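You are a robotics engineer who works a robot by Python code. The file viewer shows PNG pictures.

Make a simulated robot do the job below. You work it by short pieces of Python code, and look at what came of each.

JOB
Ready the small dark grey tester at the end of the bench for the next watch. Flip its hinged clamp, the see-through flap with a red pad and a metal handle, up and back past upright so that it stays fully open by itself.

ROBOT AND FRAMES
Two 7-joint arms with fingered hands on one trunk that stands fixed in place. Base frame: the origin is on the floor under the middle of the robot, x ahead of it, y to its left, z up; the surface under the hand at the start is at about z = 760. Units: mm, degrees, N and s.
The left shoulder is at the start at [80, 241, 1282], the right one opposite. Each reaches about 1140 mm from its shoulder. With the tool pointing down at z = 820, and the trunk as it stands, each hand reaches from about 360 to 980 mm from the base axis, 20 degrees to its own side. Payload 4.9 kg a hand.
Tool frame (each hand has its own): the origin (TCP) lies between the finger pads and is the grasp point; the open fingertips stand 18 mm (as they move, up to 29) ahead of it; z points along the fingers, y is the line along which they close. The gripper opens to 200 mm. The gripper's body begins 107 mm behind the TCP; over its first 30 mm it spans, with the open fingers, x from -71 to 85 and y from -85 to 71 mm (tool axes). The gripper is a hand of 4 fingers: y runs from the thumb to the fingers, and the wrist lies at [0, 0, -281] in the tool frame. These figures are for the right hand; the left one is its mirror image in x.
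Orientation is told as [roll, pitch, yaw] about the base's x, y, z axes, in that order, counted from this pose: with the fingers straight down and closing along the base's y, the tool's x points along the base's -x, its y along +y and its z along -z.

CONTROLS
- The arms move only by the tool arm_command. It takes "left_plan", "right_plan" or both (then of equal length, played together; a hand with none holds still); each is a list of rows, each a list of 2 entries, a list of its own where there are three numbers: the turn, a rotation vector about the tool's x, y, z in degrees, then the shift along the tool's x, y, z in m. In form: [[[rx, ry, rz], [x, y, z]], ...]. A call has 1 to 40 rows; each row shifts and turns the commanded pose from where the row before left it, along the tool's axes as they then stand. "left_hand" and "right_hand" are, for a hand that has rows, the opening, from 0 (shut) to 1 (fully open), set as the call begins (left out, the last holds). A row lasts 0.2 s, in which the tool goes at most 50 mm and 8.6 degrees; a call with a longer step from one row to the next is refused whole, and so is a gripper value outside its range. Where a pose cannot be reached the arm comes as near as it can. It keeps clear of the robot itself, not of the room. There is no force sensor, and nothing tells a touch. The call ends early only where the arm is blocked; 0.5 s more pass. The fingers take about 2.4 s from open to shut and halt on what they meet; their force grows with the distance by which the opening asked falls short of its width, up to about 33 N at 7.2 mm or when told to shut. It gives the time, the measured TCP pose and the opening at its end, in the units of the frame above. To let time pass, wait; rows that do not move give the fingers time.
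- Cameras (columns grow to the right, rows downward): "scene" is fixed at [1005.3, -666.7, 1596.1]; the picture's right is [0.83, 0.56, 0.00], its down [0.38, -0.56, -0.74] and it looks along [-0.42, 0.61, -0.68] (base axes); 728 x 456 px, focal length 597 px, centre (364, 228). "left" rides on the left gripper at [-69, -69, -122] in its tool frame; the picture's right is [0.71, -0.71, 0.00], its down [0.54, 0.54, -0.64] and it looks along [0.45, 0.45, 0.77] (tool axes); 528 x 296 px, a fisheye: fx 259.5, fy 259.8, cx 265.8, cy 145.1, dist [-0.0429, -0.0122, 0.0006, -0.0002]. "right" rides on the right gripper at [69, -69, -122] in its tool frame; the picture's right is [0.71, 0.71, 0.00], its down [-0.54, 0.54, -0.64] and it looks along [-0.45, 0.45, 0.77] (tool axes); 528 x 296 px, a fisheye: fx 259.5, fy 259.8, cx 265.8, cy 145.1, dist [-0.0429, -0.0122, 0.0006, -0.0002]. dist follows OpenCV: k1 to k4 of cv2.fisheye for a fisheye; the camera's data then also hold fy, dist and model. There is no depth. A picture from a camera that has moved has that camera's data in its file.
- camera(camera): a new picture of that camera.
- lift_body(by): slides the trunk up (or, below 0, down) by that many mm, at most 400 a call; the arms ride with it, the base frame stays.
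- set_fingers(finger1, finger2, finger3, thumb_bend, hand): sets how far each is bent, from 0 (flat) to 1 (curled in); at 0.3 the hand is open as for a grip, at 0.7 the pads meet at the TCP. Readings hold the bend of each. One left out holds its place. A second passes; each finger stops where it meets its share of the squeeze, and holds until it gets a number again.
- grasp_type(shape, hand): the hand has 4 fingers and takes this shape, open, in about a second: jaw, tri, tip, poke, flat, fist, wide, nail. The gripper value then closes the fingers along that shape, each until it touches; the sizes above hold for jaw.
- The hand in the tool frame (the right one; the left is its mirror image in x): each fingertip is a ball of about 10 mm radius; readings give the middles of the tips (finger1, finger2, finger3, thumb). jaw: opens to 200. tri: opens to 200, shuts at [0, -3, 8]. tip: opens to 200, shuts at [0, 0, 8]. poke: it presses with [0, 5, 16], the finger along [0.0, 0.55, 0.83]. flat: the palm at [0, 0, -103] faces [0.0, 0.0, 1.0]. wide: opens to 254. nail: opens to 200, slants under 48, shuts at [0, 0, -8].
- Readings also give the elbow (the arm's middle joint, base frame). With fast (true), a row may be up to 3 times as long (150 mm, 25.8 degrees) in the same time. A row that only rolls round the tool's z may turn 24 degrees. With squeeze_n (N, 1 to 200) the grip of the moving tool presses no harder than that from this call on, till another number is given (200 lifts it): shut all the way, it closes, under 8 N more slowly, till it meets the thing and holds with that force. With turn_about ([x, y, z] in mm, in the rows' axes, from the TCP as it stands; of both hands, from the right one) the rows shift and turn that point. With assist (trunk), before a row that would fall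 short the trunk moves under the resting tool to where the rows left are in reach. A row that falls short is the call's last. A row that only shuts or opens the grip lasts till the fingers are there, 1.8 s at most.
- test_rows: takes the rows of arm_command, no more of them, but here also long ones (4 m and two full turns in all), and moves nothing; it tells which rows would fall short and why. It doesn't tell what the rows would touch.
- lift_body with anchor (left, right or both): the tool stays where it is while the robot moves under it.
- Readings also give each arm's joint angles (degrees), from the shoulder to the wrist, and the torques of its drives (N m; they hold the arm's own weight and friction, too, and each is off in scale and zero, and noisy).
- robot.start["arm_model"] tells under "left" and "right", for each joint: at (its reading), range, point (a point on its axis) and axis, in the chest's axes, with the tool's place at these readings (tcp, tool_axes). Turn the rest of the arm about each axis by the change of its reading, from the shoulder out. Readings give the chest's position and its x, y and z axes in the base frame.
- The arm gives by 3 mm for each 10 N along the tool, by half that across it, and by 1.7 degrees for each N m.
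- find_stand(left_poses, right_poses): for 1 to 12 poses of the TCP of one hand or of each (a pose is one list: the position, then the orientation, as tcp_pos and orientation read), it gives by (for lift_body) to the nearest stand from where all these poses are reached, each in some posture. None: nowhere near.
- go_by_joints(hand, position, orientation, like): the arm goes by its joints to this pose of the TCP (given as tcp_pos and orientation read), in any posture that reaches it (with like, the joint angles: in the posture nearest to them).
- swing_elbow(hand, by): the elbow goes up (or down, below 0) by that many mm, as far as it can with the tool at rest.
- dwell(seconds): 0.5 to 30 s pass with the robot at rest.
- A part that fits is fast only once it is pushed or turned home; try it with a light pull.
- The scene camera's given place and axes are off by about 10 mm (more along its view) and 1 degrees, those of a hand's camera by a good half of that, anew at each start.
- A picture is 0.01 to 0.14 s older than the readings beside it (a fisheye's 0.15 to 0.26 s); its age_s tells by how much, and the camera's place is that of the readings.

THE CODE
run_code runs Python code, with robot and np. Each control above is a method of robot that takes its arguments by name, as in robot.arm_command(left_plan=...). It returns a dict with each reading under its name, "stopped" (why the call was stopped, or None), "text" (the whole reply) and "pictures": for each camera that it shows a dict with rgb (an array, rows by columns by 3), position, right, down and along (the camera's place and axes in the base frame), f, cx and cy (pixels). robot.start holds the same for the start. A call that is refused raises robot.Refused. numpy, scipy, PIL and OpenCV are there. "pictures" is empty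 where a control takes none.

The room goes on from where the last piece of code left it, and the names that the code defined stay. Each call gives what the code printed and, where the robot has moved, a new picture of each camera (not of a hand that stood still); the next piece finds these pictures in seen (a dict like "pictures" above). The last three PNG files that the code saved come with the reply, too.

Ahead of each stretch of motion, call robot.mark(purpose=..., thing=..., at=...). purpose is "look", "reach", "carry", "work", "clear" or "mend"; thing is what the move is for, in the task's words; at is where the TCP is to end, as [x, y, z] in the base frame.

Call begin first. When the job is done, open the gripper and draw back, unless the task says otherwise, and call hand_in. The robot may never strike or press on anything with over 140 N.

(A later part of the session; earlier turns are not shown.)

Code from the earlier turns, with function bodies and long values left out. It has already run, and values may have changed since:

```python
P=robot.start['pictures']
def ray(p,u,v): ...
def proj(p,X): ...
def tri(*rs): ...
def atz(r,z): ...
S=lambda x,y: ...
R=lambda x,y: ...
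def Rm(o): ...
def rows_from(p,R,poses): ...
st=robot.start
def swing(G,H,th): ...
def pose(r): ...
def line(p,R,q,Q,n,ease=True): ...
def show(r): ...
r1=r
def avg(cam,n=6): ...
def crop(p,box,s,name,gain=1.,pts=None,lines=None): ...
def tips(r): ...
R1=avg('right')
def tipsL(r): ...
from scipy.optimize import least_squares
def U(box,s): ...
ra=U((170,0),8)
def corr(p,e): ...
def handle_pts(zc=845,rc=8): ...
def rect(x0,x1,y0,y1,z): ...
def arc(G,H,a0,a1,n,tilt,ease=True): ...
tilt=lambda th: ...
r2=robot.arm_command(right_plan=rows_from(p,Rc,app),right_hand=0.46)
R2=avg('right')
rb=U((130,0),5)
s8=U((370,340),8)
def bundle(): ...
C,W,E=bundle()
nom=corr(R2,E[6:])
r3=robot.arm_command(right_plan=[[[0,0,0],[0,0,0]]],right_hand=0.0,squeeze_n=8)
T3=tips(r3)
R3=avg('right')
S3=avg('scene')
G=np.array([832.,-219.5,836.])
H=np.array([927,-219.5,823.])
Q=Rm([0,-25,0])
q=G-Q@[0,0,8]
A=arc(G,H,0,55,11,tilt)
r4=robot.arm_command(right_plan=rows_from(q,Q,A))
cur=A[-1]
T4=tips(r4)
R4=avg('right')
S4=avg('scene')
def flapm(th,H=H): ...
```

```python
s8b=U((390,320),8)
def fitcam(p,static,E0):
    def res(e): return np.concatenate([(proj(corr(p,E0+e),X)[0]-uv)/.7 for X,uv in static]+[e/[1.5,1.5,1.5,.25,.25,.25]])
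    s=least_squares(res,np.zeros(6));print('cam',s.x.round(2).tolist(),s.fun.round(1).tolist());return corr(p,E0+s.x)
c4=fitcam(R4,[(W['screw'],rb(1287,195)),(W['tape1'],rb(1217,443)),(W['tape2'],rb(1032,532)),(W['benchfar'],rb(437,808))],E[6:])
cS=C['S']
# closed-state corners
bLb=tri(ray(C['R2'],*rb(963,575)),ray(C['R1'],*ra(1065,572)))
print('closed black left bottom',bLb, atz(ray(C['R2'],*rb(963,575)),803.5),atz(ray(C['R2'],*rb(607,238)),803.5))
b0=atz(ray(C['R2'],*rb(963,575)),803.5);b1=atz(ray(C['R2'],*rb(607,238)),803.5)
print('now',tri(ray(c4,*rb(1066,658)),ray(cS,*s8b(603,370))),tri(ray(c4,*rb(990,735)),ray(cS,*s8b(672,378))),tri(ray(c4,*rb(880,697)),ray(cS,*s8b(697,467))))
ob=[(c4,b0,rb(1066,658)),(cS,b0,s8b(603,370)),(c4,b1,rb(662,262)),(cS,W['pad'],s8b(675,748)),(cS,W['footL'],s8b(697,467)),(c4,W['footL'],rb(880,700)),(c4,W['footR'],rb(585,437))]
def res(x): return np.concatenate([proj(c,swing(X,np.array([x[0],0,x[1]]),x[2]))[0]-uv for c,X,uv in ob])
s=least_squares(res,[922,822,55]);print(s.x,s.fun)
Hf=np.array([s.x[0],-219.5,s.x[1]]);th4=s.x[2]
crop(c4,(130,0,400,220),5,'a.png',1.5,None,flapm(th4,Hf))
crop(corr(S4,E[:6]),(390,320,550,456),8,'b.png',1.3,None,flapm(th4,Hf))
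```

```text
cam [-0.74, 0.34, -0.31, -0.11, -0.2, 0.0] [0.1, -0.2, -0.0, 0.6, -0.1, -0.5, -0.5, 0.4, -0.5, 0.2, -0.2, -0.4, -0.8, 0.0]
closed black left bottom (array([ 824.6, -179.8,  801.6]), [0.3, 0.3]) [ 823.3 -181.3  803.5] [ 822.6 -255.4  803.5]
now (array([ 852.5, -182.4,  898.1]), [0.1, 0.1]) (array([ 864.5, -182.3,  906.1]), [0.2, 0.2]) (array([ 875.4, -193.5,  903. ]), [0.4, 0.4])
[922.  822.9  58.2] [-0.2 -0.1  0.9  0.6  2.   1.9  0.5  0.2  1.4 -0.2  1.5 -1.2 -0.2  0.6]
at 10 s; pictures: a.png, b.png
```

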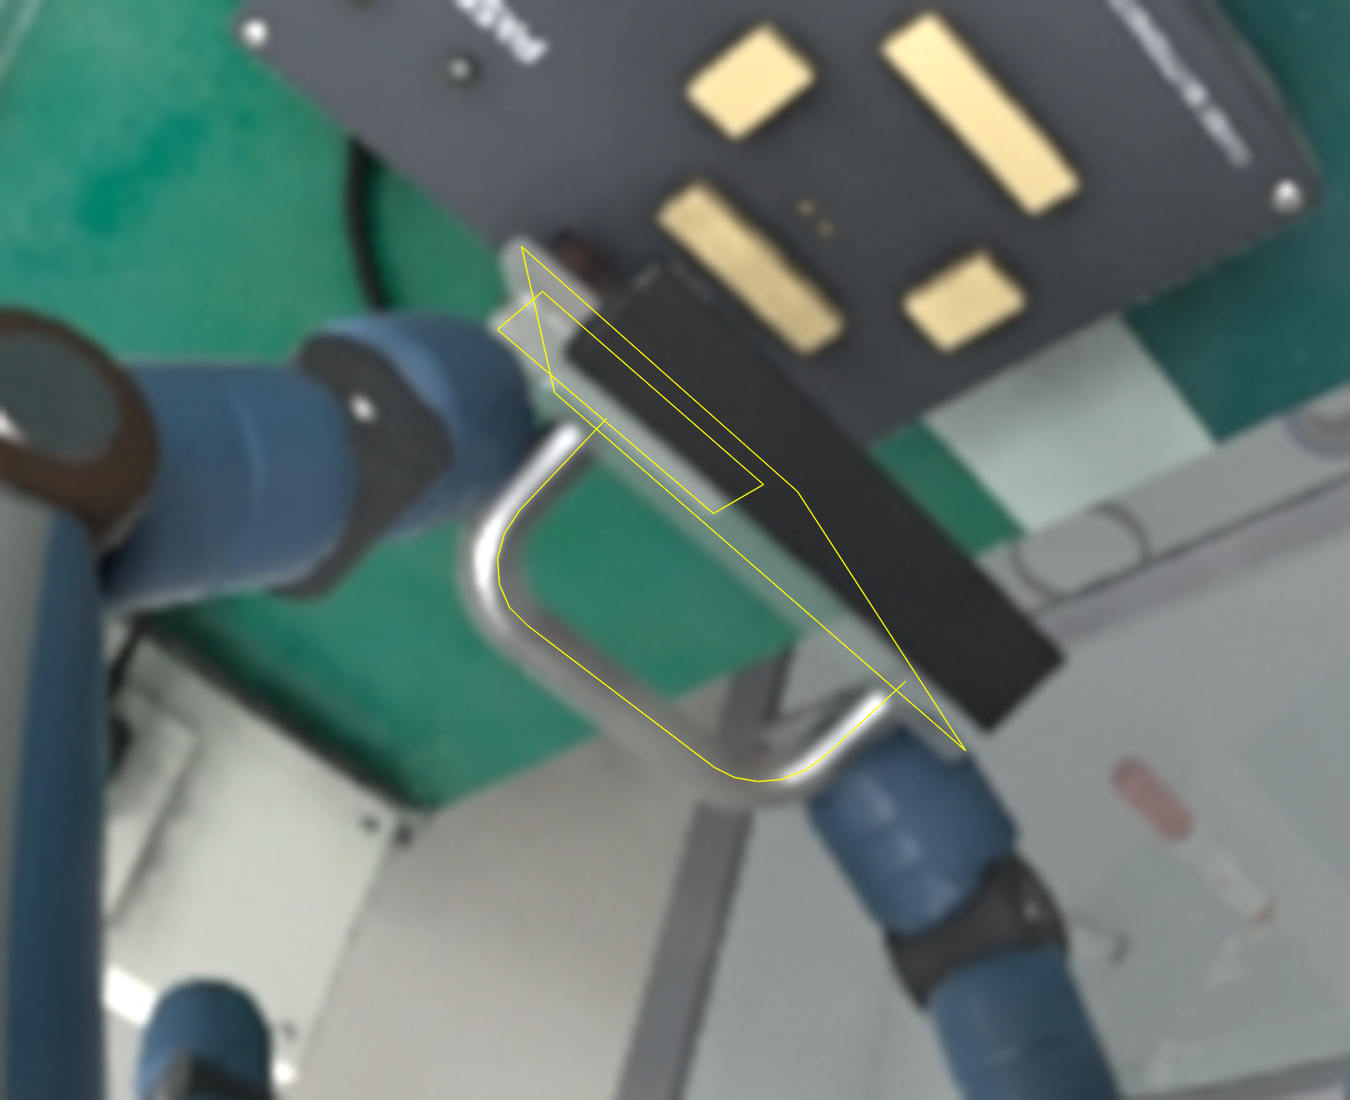

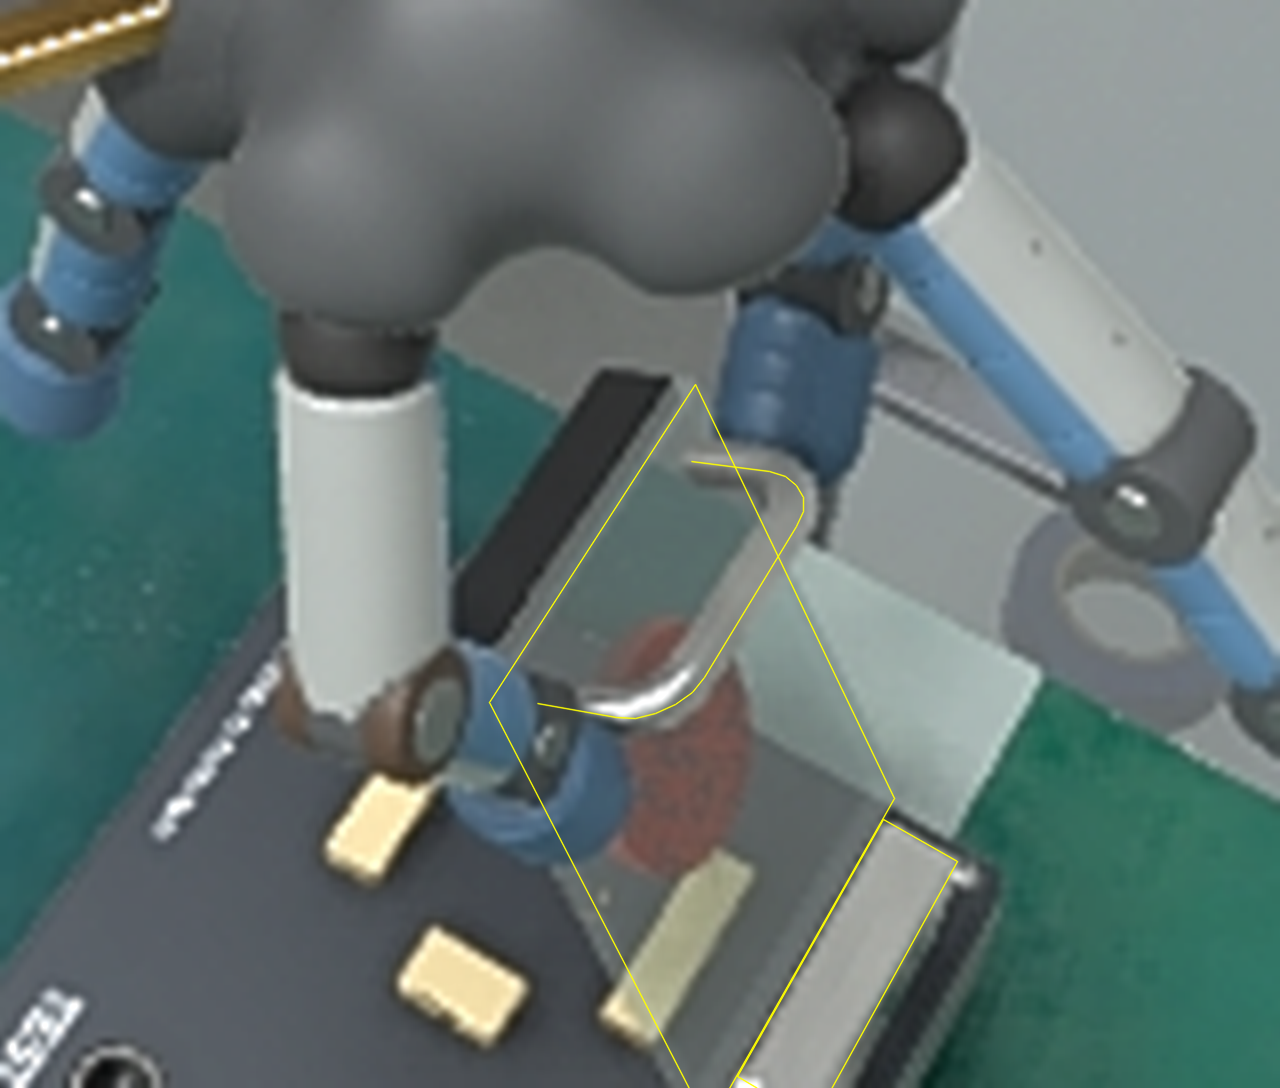

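```python
Hf=np.array([921.5,-219.5,822.]);Gf=np.array([831.6,-219.5,835.5])
def arc2(a0,a1,n,cur,tilt):
    A=arc(Gf,Hf,a0,a1,n,tilt)
    Q0=cur[1];off=cur[0]+Q0@[0,0,8]-swing(Gf,Hf,a0)
    return [(p+off*max(0,1-(i+1)/3),Q) for i,(p,Q) in enumerate(A)]
tilt2=lambda th:19-7*(th-57)/50
A=arc2(57,100,9,cur,tilt2)
rows=rows_from(*cur,A);print(robot.test_rows(right_plan=rows)['text'])
robot.mark(purpose='work',thing='hinged clamp',at=[float(x) for x in A[-1][0]])
r5=robot.arm_command(right_plan=rows)
cur=A[-1];print(cur[0])
show(r5);T5=tips(r5);print(T5)
R5=avg('right');S5=avg('scene')
crop(corr(R5,E[6:]),(130,0,400,220),5,'a.png',1.5,T5,flapm(100,Hf))
crop(corr(S5,E[:6]),(420,320,580,456),8,'b.png',1.3,T5,flapm(100,Hf))
```

```text
every row is in reach
right fingertips at the last pose, as now bent (base frame): [[831.0, -220.0, 883.0], [950.0, -182.0, 907.0], [1067.0, -220.0, 937.0], [949.0, -260.0, 907.0]]
[ 948.6 -219.5  916. ]
t 12.5
stopped None
right_tcp_pos [948.2, -218.1, 914.8]
right_orientation [0.0, -12.8, 0.0]
right_finger_gap 60.0
right_bend [0.22, 0.59, 0.22, 0.57]
right_fingertips [[121.1, -0.2, 4.6], [-0.2, 37.1, 7.6], [-121.9, 0.0, 5.1], [0.1, -38.5, 7.1]]
right_joint angles [-27.5, 85.0, 94.3, 54.1, 97.8, 72.1, 61.7]
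right_joint torques [0.26, 41.9, -15.01, -0.25, 0.52, -1.69, -0.13]
right_elbow [493.7, -72.3, 1238.8]
chest position [7.9, 0.8, 1281.1]
[[ 831.1 -218.3  883.5]
 [ 950.1 -181.   907.4]
 [1068.2 -218.1  936.8]
 [ 949.7 -256.6  907.9]]
at 13 s; pictures: scene, right, a.png, b.png
```

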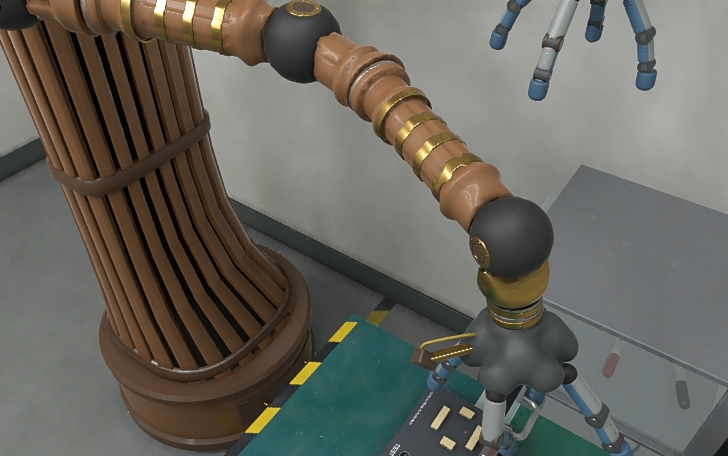

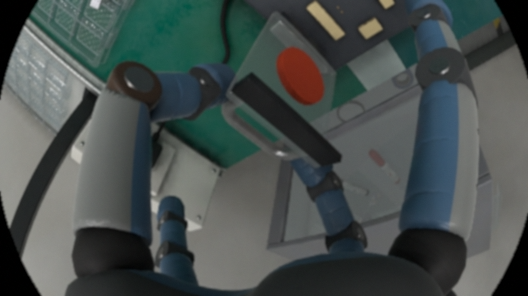

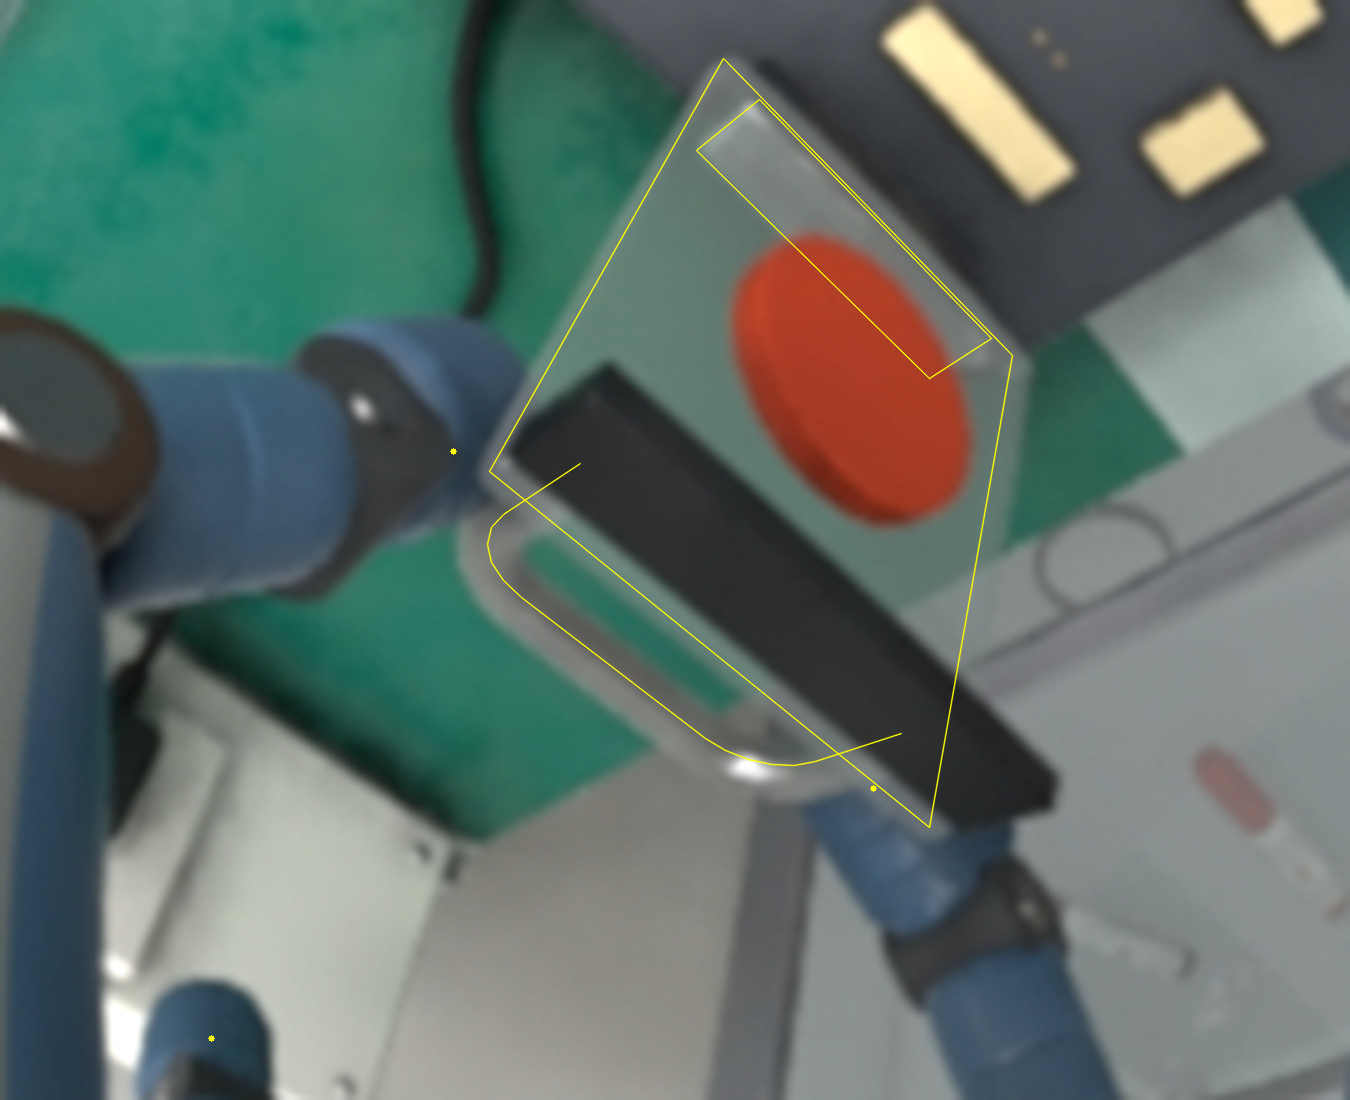

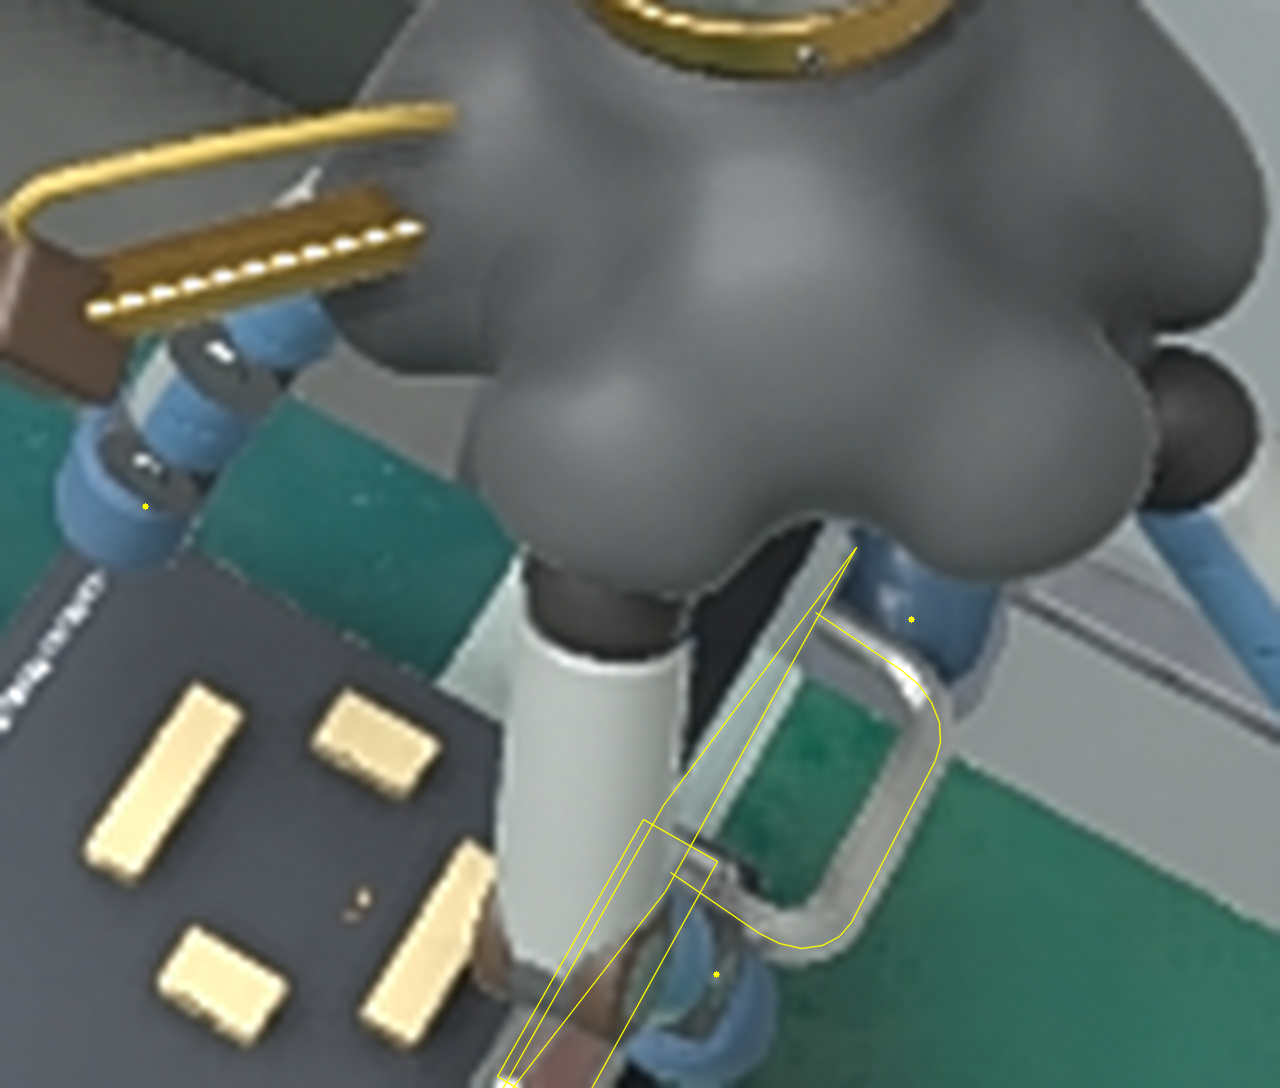

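```python
tilt3=lambda th:tilt2(100)
A=arc2(100,112,4,cur,tilt3)
rows=rows_from(*cur,A);print(robot.test_rows(right_plan=rows)['text'])
robot.mark(purpose='work',thing='hinged clamp',at=[float(x) for x in A[-1][0]])
r6=robot.arm_command(right_plan=rows,squeeze_n=3)
cur=A[-1];print(cur[0])
show(r6);T6=tips(r6);print(T6)
R6=avg('right');S6=avg('scene')
crop(corr(R6,E[6:]),(130,0,400,220),5,'a.png',1.5,T6,flapm(112,Hf))
crop(corr(S6,E[:6]),(420,320,580,456),8,'b.png',1.3,T6,flapm(112,Hf))
```

```text
every row is in reach
right fingertips at the last pose, as now bent (base frame): [[848.0, -220.0, 875.0], [967.0, -183.0, 900.0], [1084.0, -220.0, 929.0], [967.0, -259.0, 900.0]]
[ 965.9 -219.5  908.1]
t 14.5
stopped None
right_tcp_pos [964.4, -220.4, 907.2]
right_orientation [0.1, -13.0, 0.1]
right_finger_gap 30.0
right_bend [0.0, 0.64, 0.0, 0.63]
right_fingertips [[145.5, 0.0, -13.4], [-0.5, 24.7, 9.3], [-145.4, -0.5, -13.3], [-0.1, -28.4, 9.3]]
right_joint angles [-24.2, 84.4, 93.9, 47.5, 97.2, 71.3, 65.1]
right_joint torques [-1.06, 42.95, -12.78, -1.64, 0.42, -0.33, 0.05]
right_elbow [503.0, -95.2, 1234.5]
chest position [8.3, 0.7, 1281.1]
[[ 819.6 -220.7  887.5]
 [ 966.9 -195.7  898.3]
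 [1103.1 -220.7  952.9]
 [ 966.7 -248.8  898.1]]
at 15 s; pictures: scene, right, a.png, b.png
```

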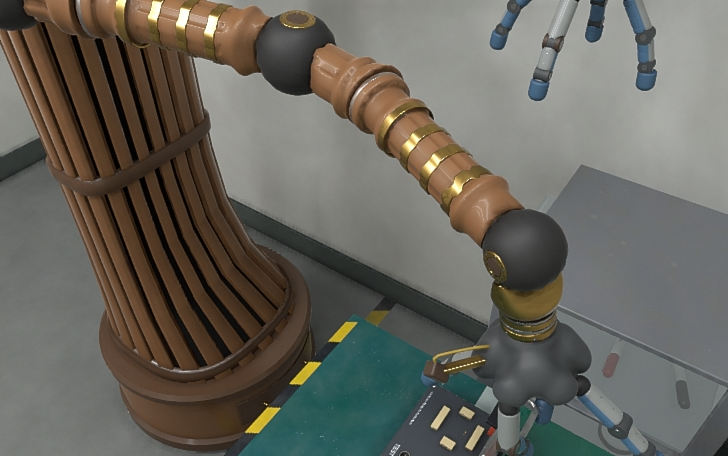

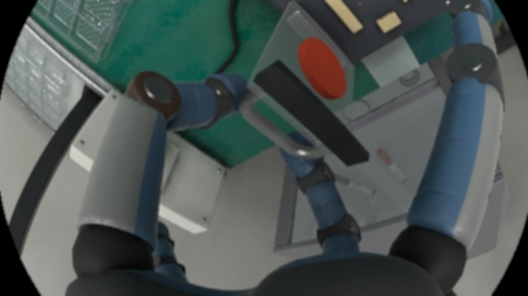

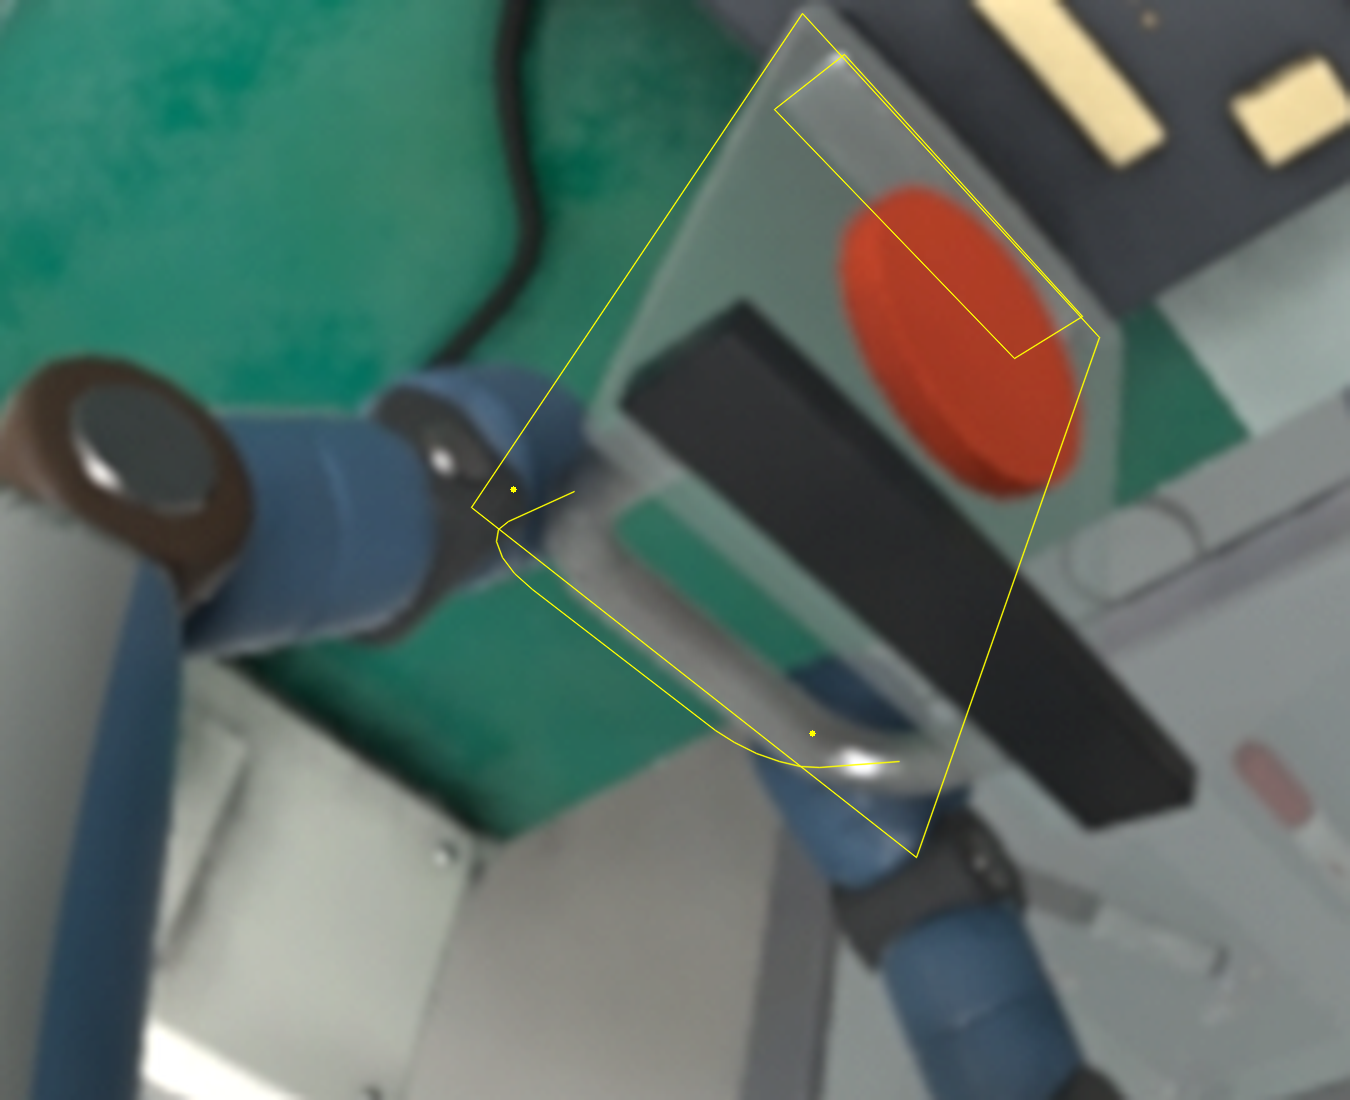

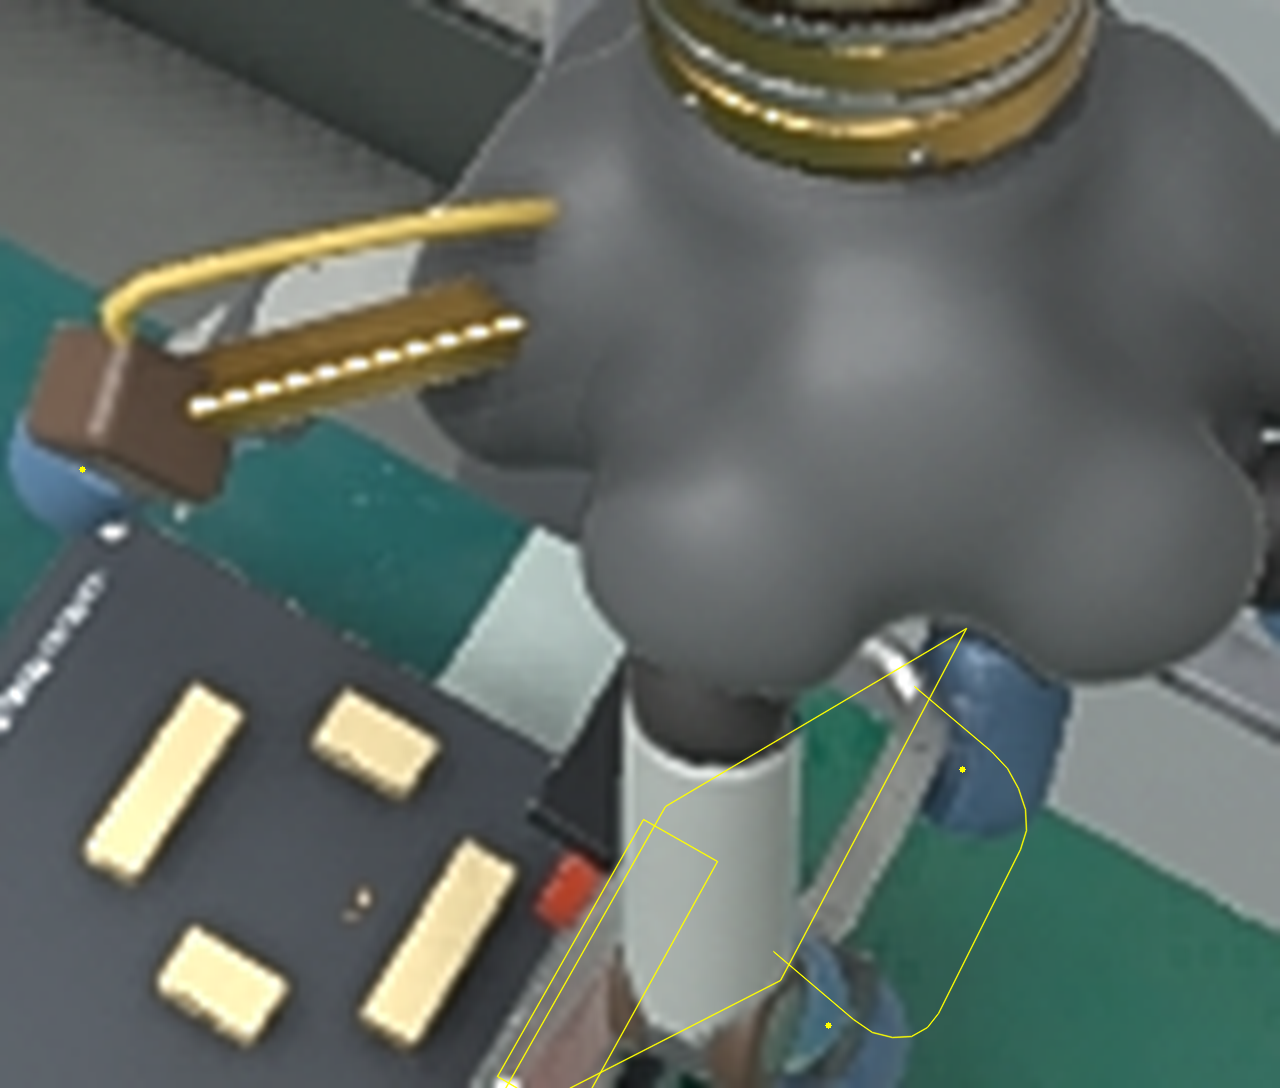

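```python
robot.mark(purpose='clear',thing='hinged clamp',at=[float(x) for x in cur[0]])
r7=robot.arm_command(right_plan=[[[0,0,0],[0,0,0]]],right_hand=0.58)
show(r7);T7=tips(r7);print(T7)
R7=avg('right');S7=avg('scene')
crop(corr(R7,E[6:]),(130,0,400,220),5,'a.png',1.5,T7,flapm(100,Hf))
crop(corr(S7,E[:6]),(420,320,580,456),8,'b.png',1.3,T7,flapm(100,Hf))
```

```text
t 16.3
stopped None
right_tcp_pos [964.3, -220.1, 907.2]
right_orientation [0.1, -13.0, 0.1]
right_finger_gap 115.1
right_bend [0.0, 0.47, 0.0, 0.47]
right_fingertips [[144.6, 0.7, -13.2], [-0.4, 67.0, 7.6], [-145.7, 0.7, -13.3], [-0.3, -68.1, 8.1]]
right_joint angles [-24.2, 84.4, 93.9, 47.5, 97.2, 71.3, 65.1]
right_joint torques [-1.05, 42.82, -13.17, -1.33, 0.22, -0.46, -0.05]
right_elbow [503.0, -95.2, 1234.5]
chest position [8.2, 0.7, 1281.1]
[[ 820.4 -219.7  887.5]
 [ 966.3 -153.1  900. ]
 [1103.3 -219.2  952.9]
 [ 966.6 -288.2  899.3]]
at 16 s; pictures: scene, right, a.png, b.png
```

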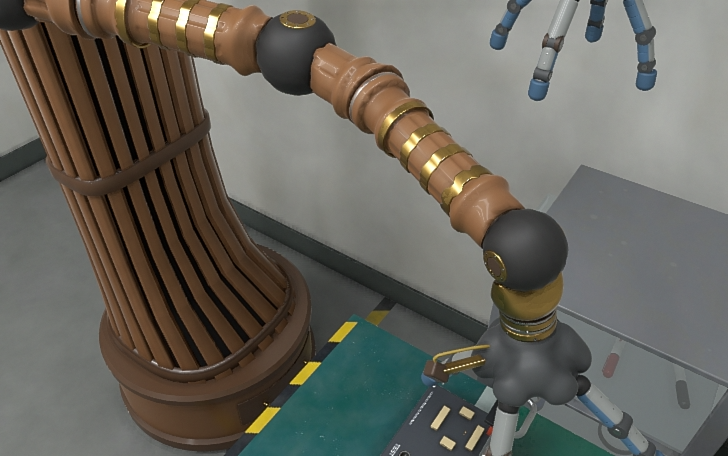

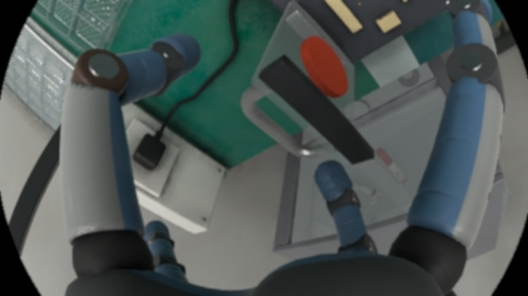

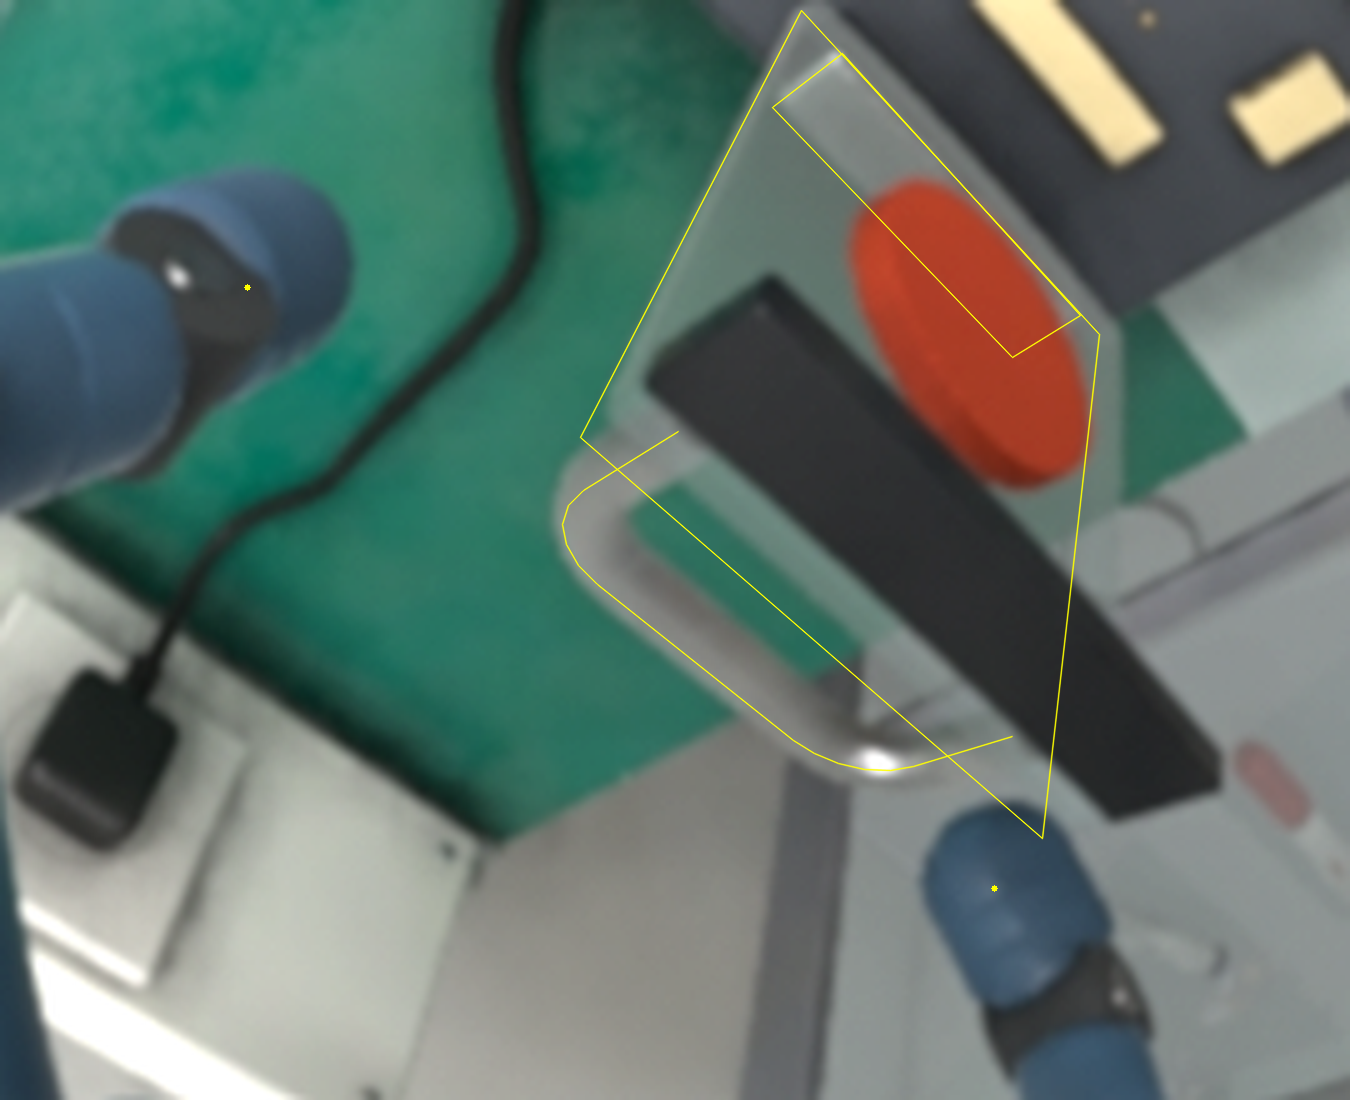

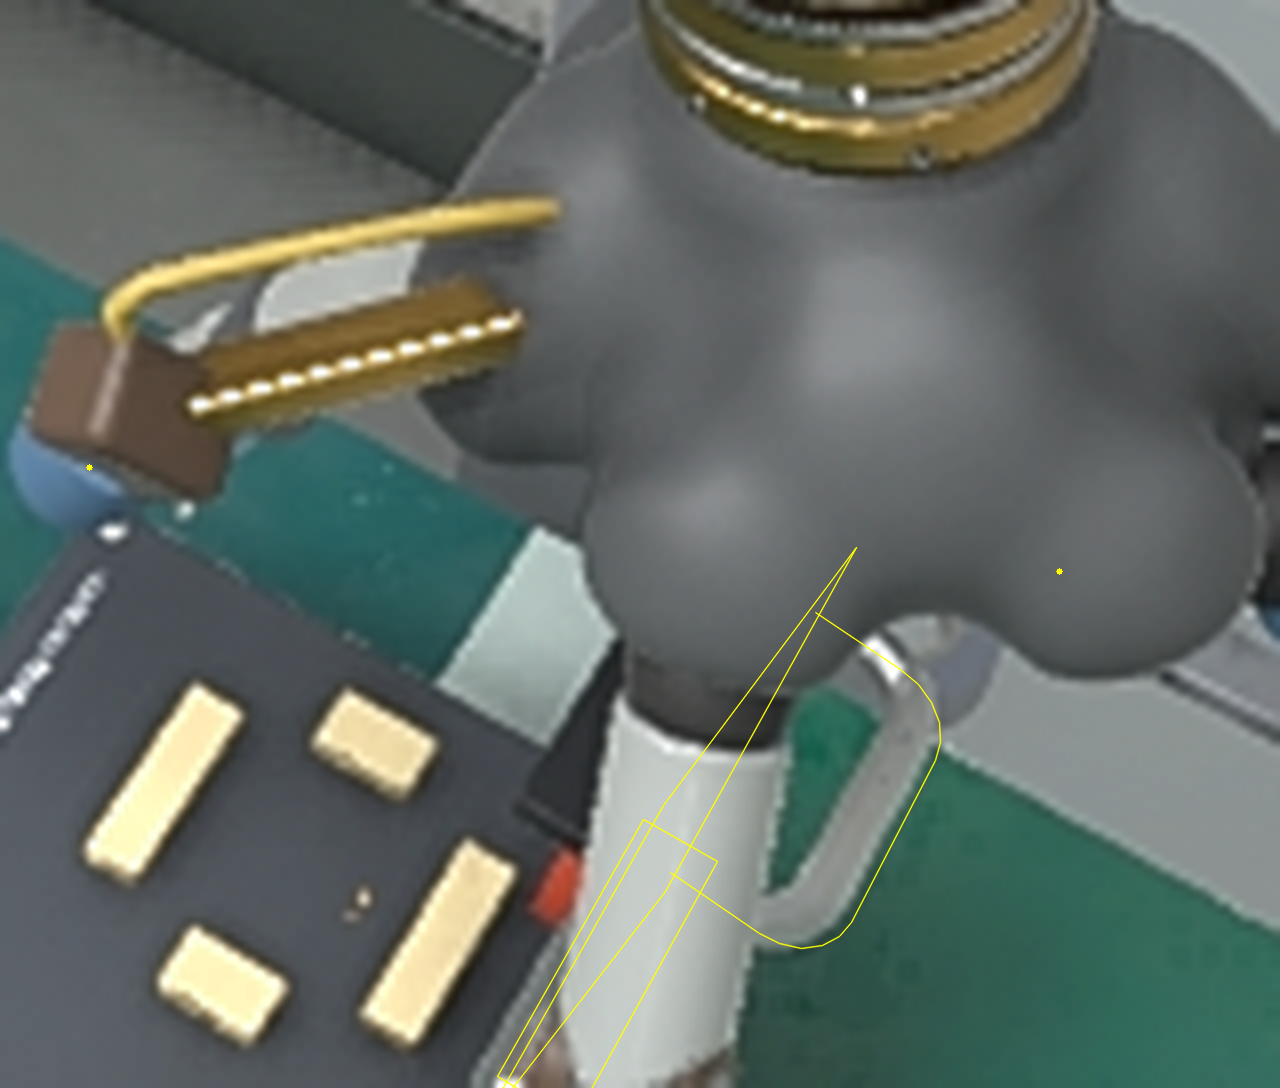

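```python
r8=robot.dwell(seconds=2)
R8=avg('right');S8=avg('scene')
print(np.abs(R8['rgb'].astype(float)-R7['rgb']).mean())
crop(corr(R8,E[6:]),(130,0,400,220),5,'a.png',1.5)
# static features for camera refinement
gold=tri(ray(c4,*rb(806,355)),ray(cS,*s8b(725,850)));print(gold)
for nm,Rp,stt,ob in [('r5',R5,[('tape1',None),('tape2',(1187,455)),('benchfar',(480,842))],[(b1,(608,362)),(b0,(1058,790))]),
                     ('r6',R6,[('tape2',(1250,437)),('benchfar',(505,842))],[(b1,(743,298)),(b0,(1196,785))]),
                     ('r7',R7,[('tape2',(1248,437)),('benchfar',(503,845))],[(b1,(772,273)),(b0,(1222,770))])]:
    c=fitcam(Rp,[(W[n],rb(*xy)) for n,xy in stt if xy],E[6:])
    s=least_squares(lambda x:np.concatenate([proj(c,swing(X,Hf,x[0]))[0]-rb(*xy) for X,xy in ob]),[100.])
    print(nm,s.x,s.fun)
```

```text
0.6836865274365275
(array([ 899. , -204.1,  818.3]), [0.6, 0.6])
cam [-0.41, -0.49, -0.15, 0.03, -0.06, -0.09] [-0.1, -0.4, -0.1, 0.3, -0.3, -0.3, -0.1, 0.1, -0.3, -0.4]
r5 [98.9] [2.4 5.1 2.  0.2]
cam [-0.03, 0.52, -0.23, -0.07, -0.05, 0.06] [0.2, 0.2, -0.3, 0.0, -0.0, 0.3, -0.2, -0.3, -0.2, 0.3]
r6 [98.2] [ 1.8  4.6  2.1 -0. ]
cam [0.06, 0.36, -0.08, 0.0, -0.03, 0.11] [0.2, 0.4, -0.3, -0.3, 0.0, 0.2, -0.1, 0.0, -0.1, 0.4]
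r7 [96.] [1.7 4.2 2.  0.2]
at 18 s; pictures: scene, a.png
```

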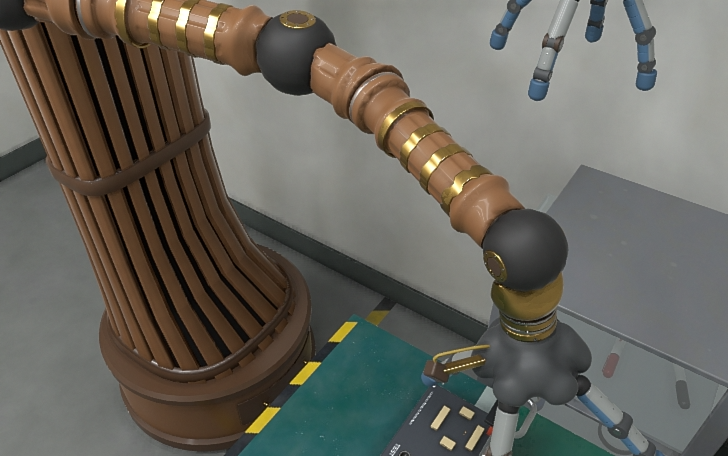

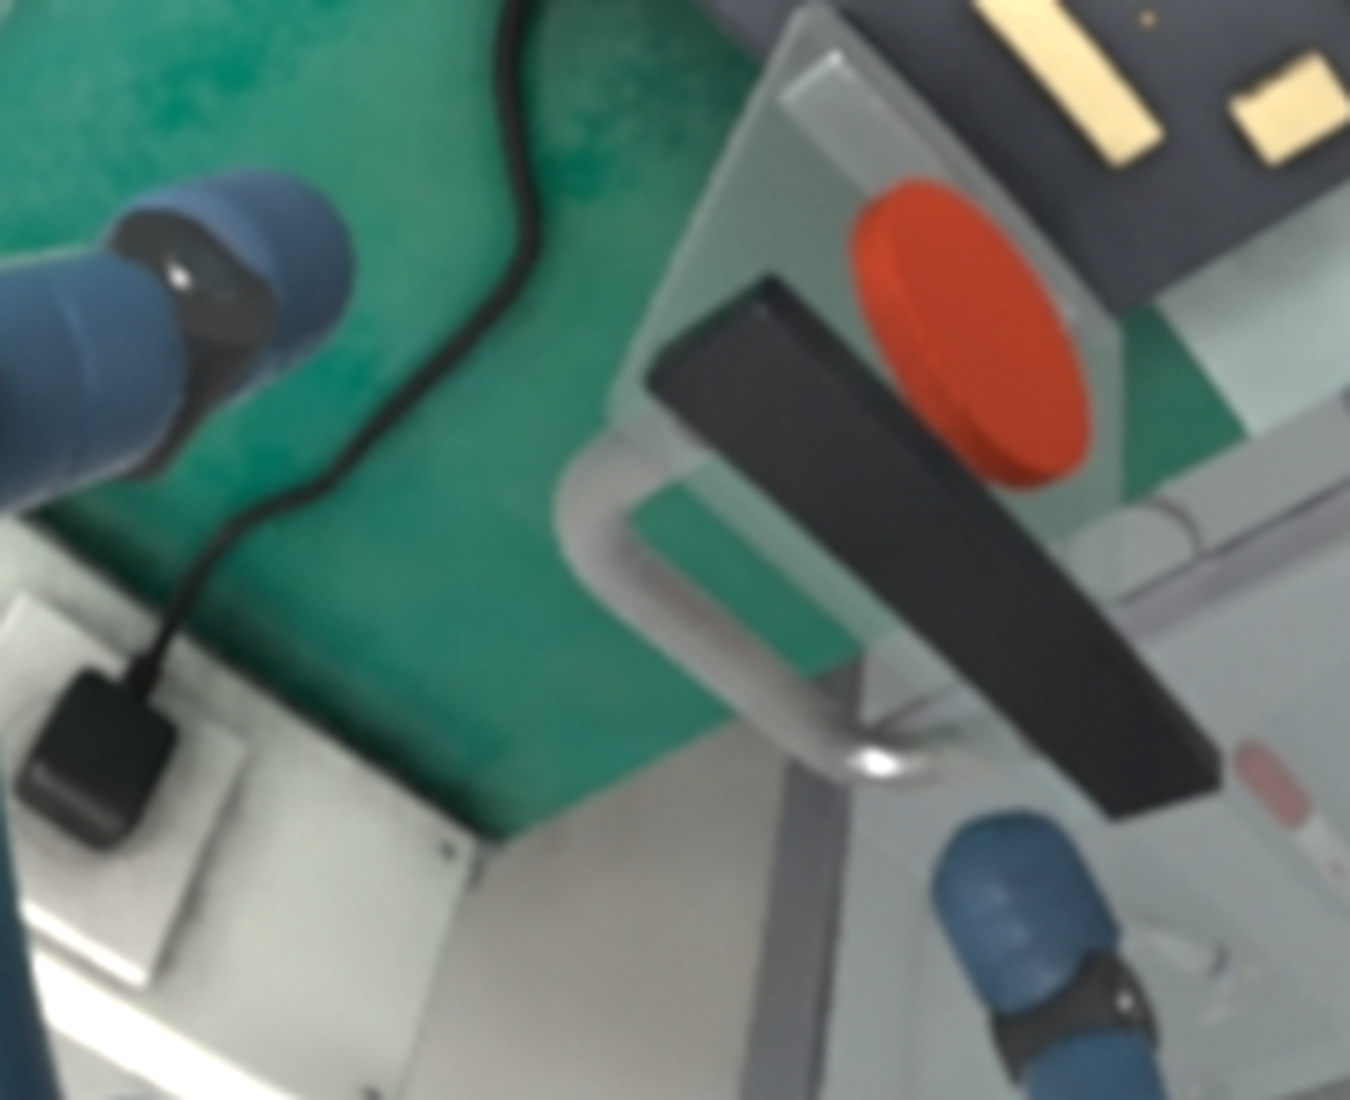

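```python
tgt=(cur[0]+np.array([0,0,28.]),cur[1])
robot.mark(purpose='mend',thing='hinged clamp',at=[float(x) for x in tgt[0]])
r9=robot.arm_command(right_plan=rows_from(*cur,line(*cur,*tgt,2)),squeeze_n=6);cur=tgt
r9=robot.set_fingers(finger1=0.56,hand='right')
show(r9);T9=tips(r9);print(T9)
R9=avg('right');S9=avg('scene')
crop(corr(R9,E[6:]),(130,0,400,220),5,'a.png',1.5,T9,flapm(100,Hf))
crop(corr(S9,E[:6]),(420,320,580,456),8,'b.png',1.3,T9,flapm(100,Hf))
```

```text
t 20.4
stopped None
right_tcp_pos [964.2, -219.9, 934.5]
right_orientation [0.1, -13.0, 0.1]
right_finger_gap 136.7
right_bend [0.13, 0.47, 0.0, 0.47]
right_fingertips [[134.4, 0.2, -5.0], [-0.4, 67.0, 7.6], [-145.7, 0.7, -13.3], [-0.3, -68.1, 8.1]]
right_joint angles [-24.8, 86.2, 93.3, 48.7, 96.4, 73.1, 64.7]
right_joint torques [-0.82, 41.78, -11.86, -0.93, 0.15, -0.37, -0.1]
right_elbow [500.7, -88.9, 1251.3]
chest position [8.2, 0.8, 1281.1]
[[ 832.1 -219.9  909.1]
 [ 966.2 -152.9  927.3]
 [1103.2 -219.   980.2]
 [ 966.5 -288.   926.6]]
at 20 s; pictures: scene, right, a.png, b.png
```

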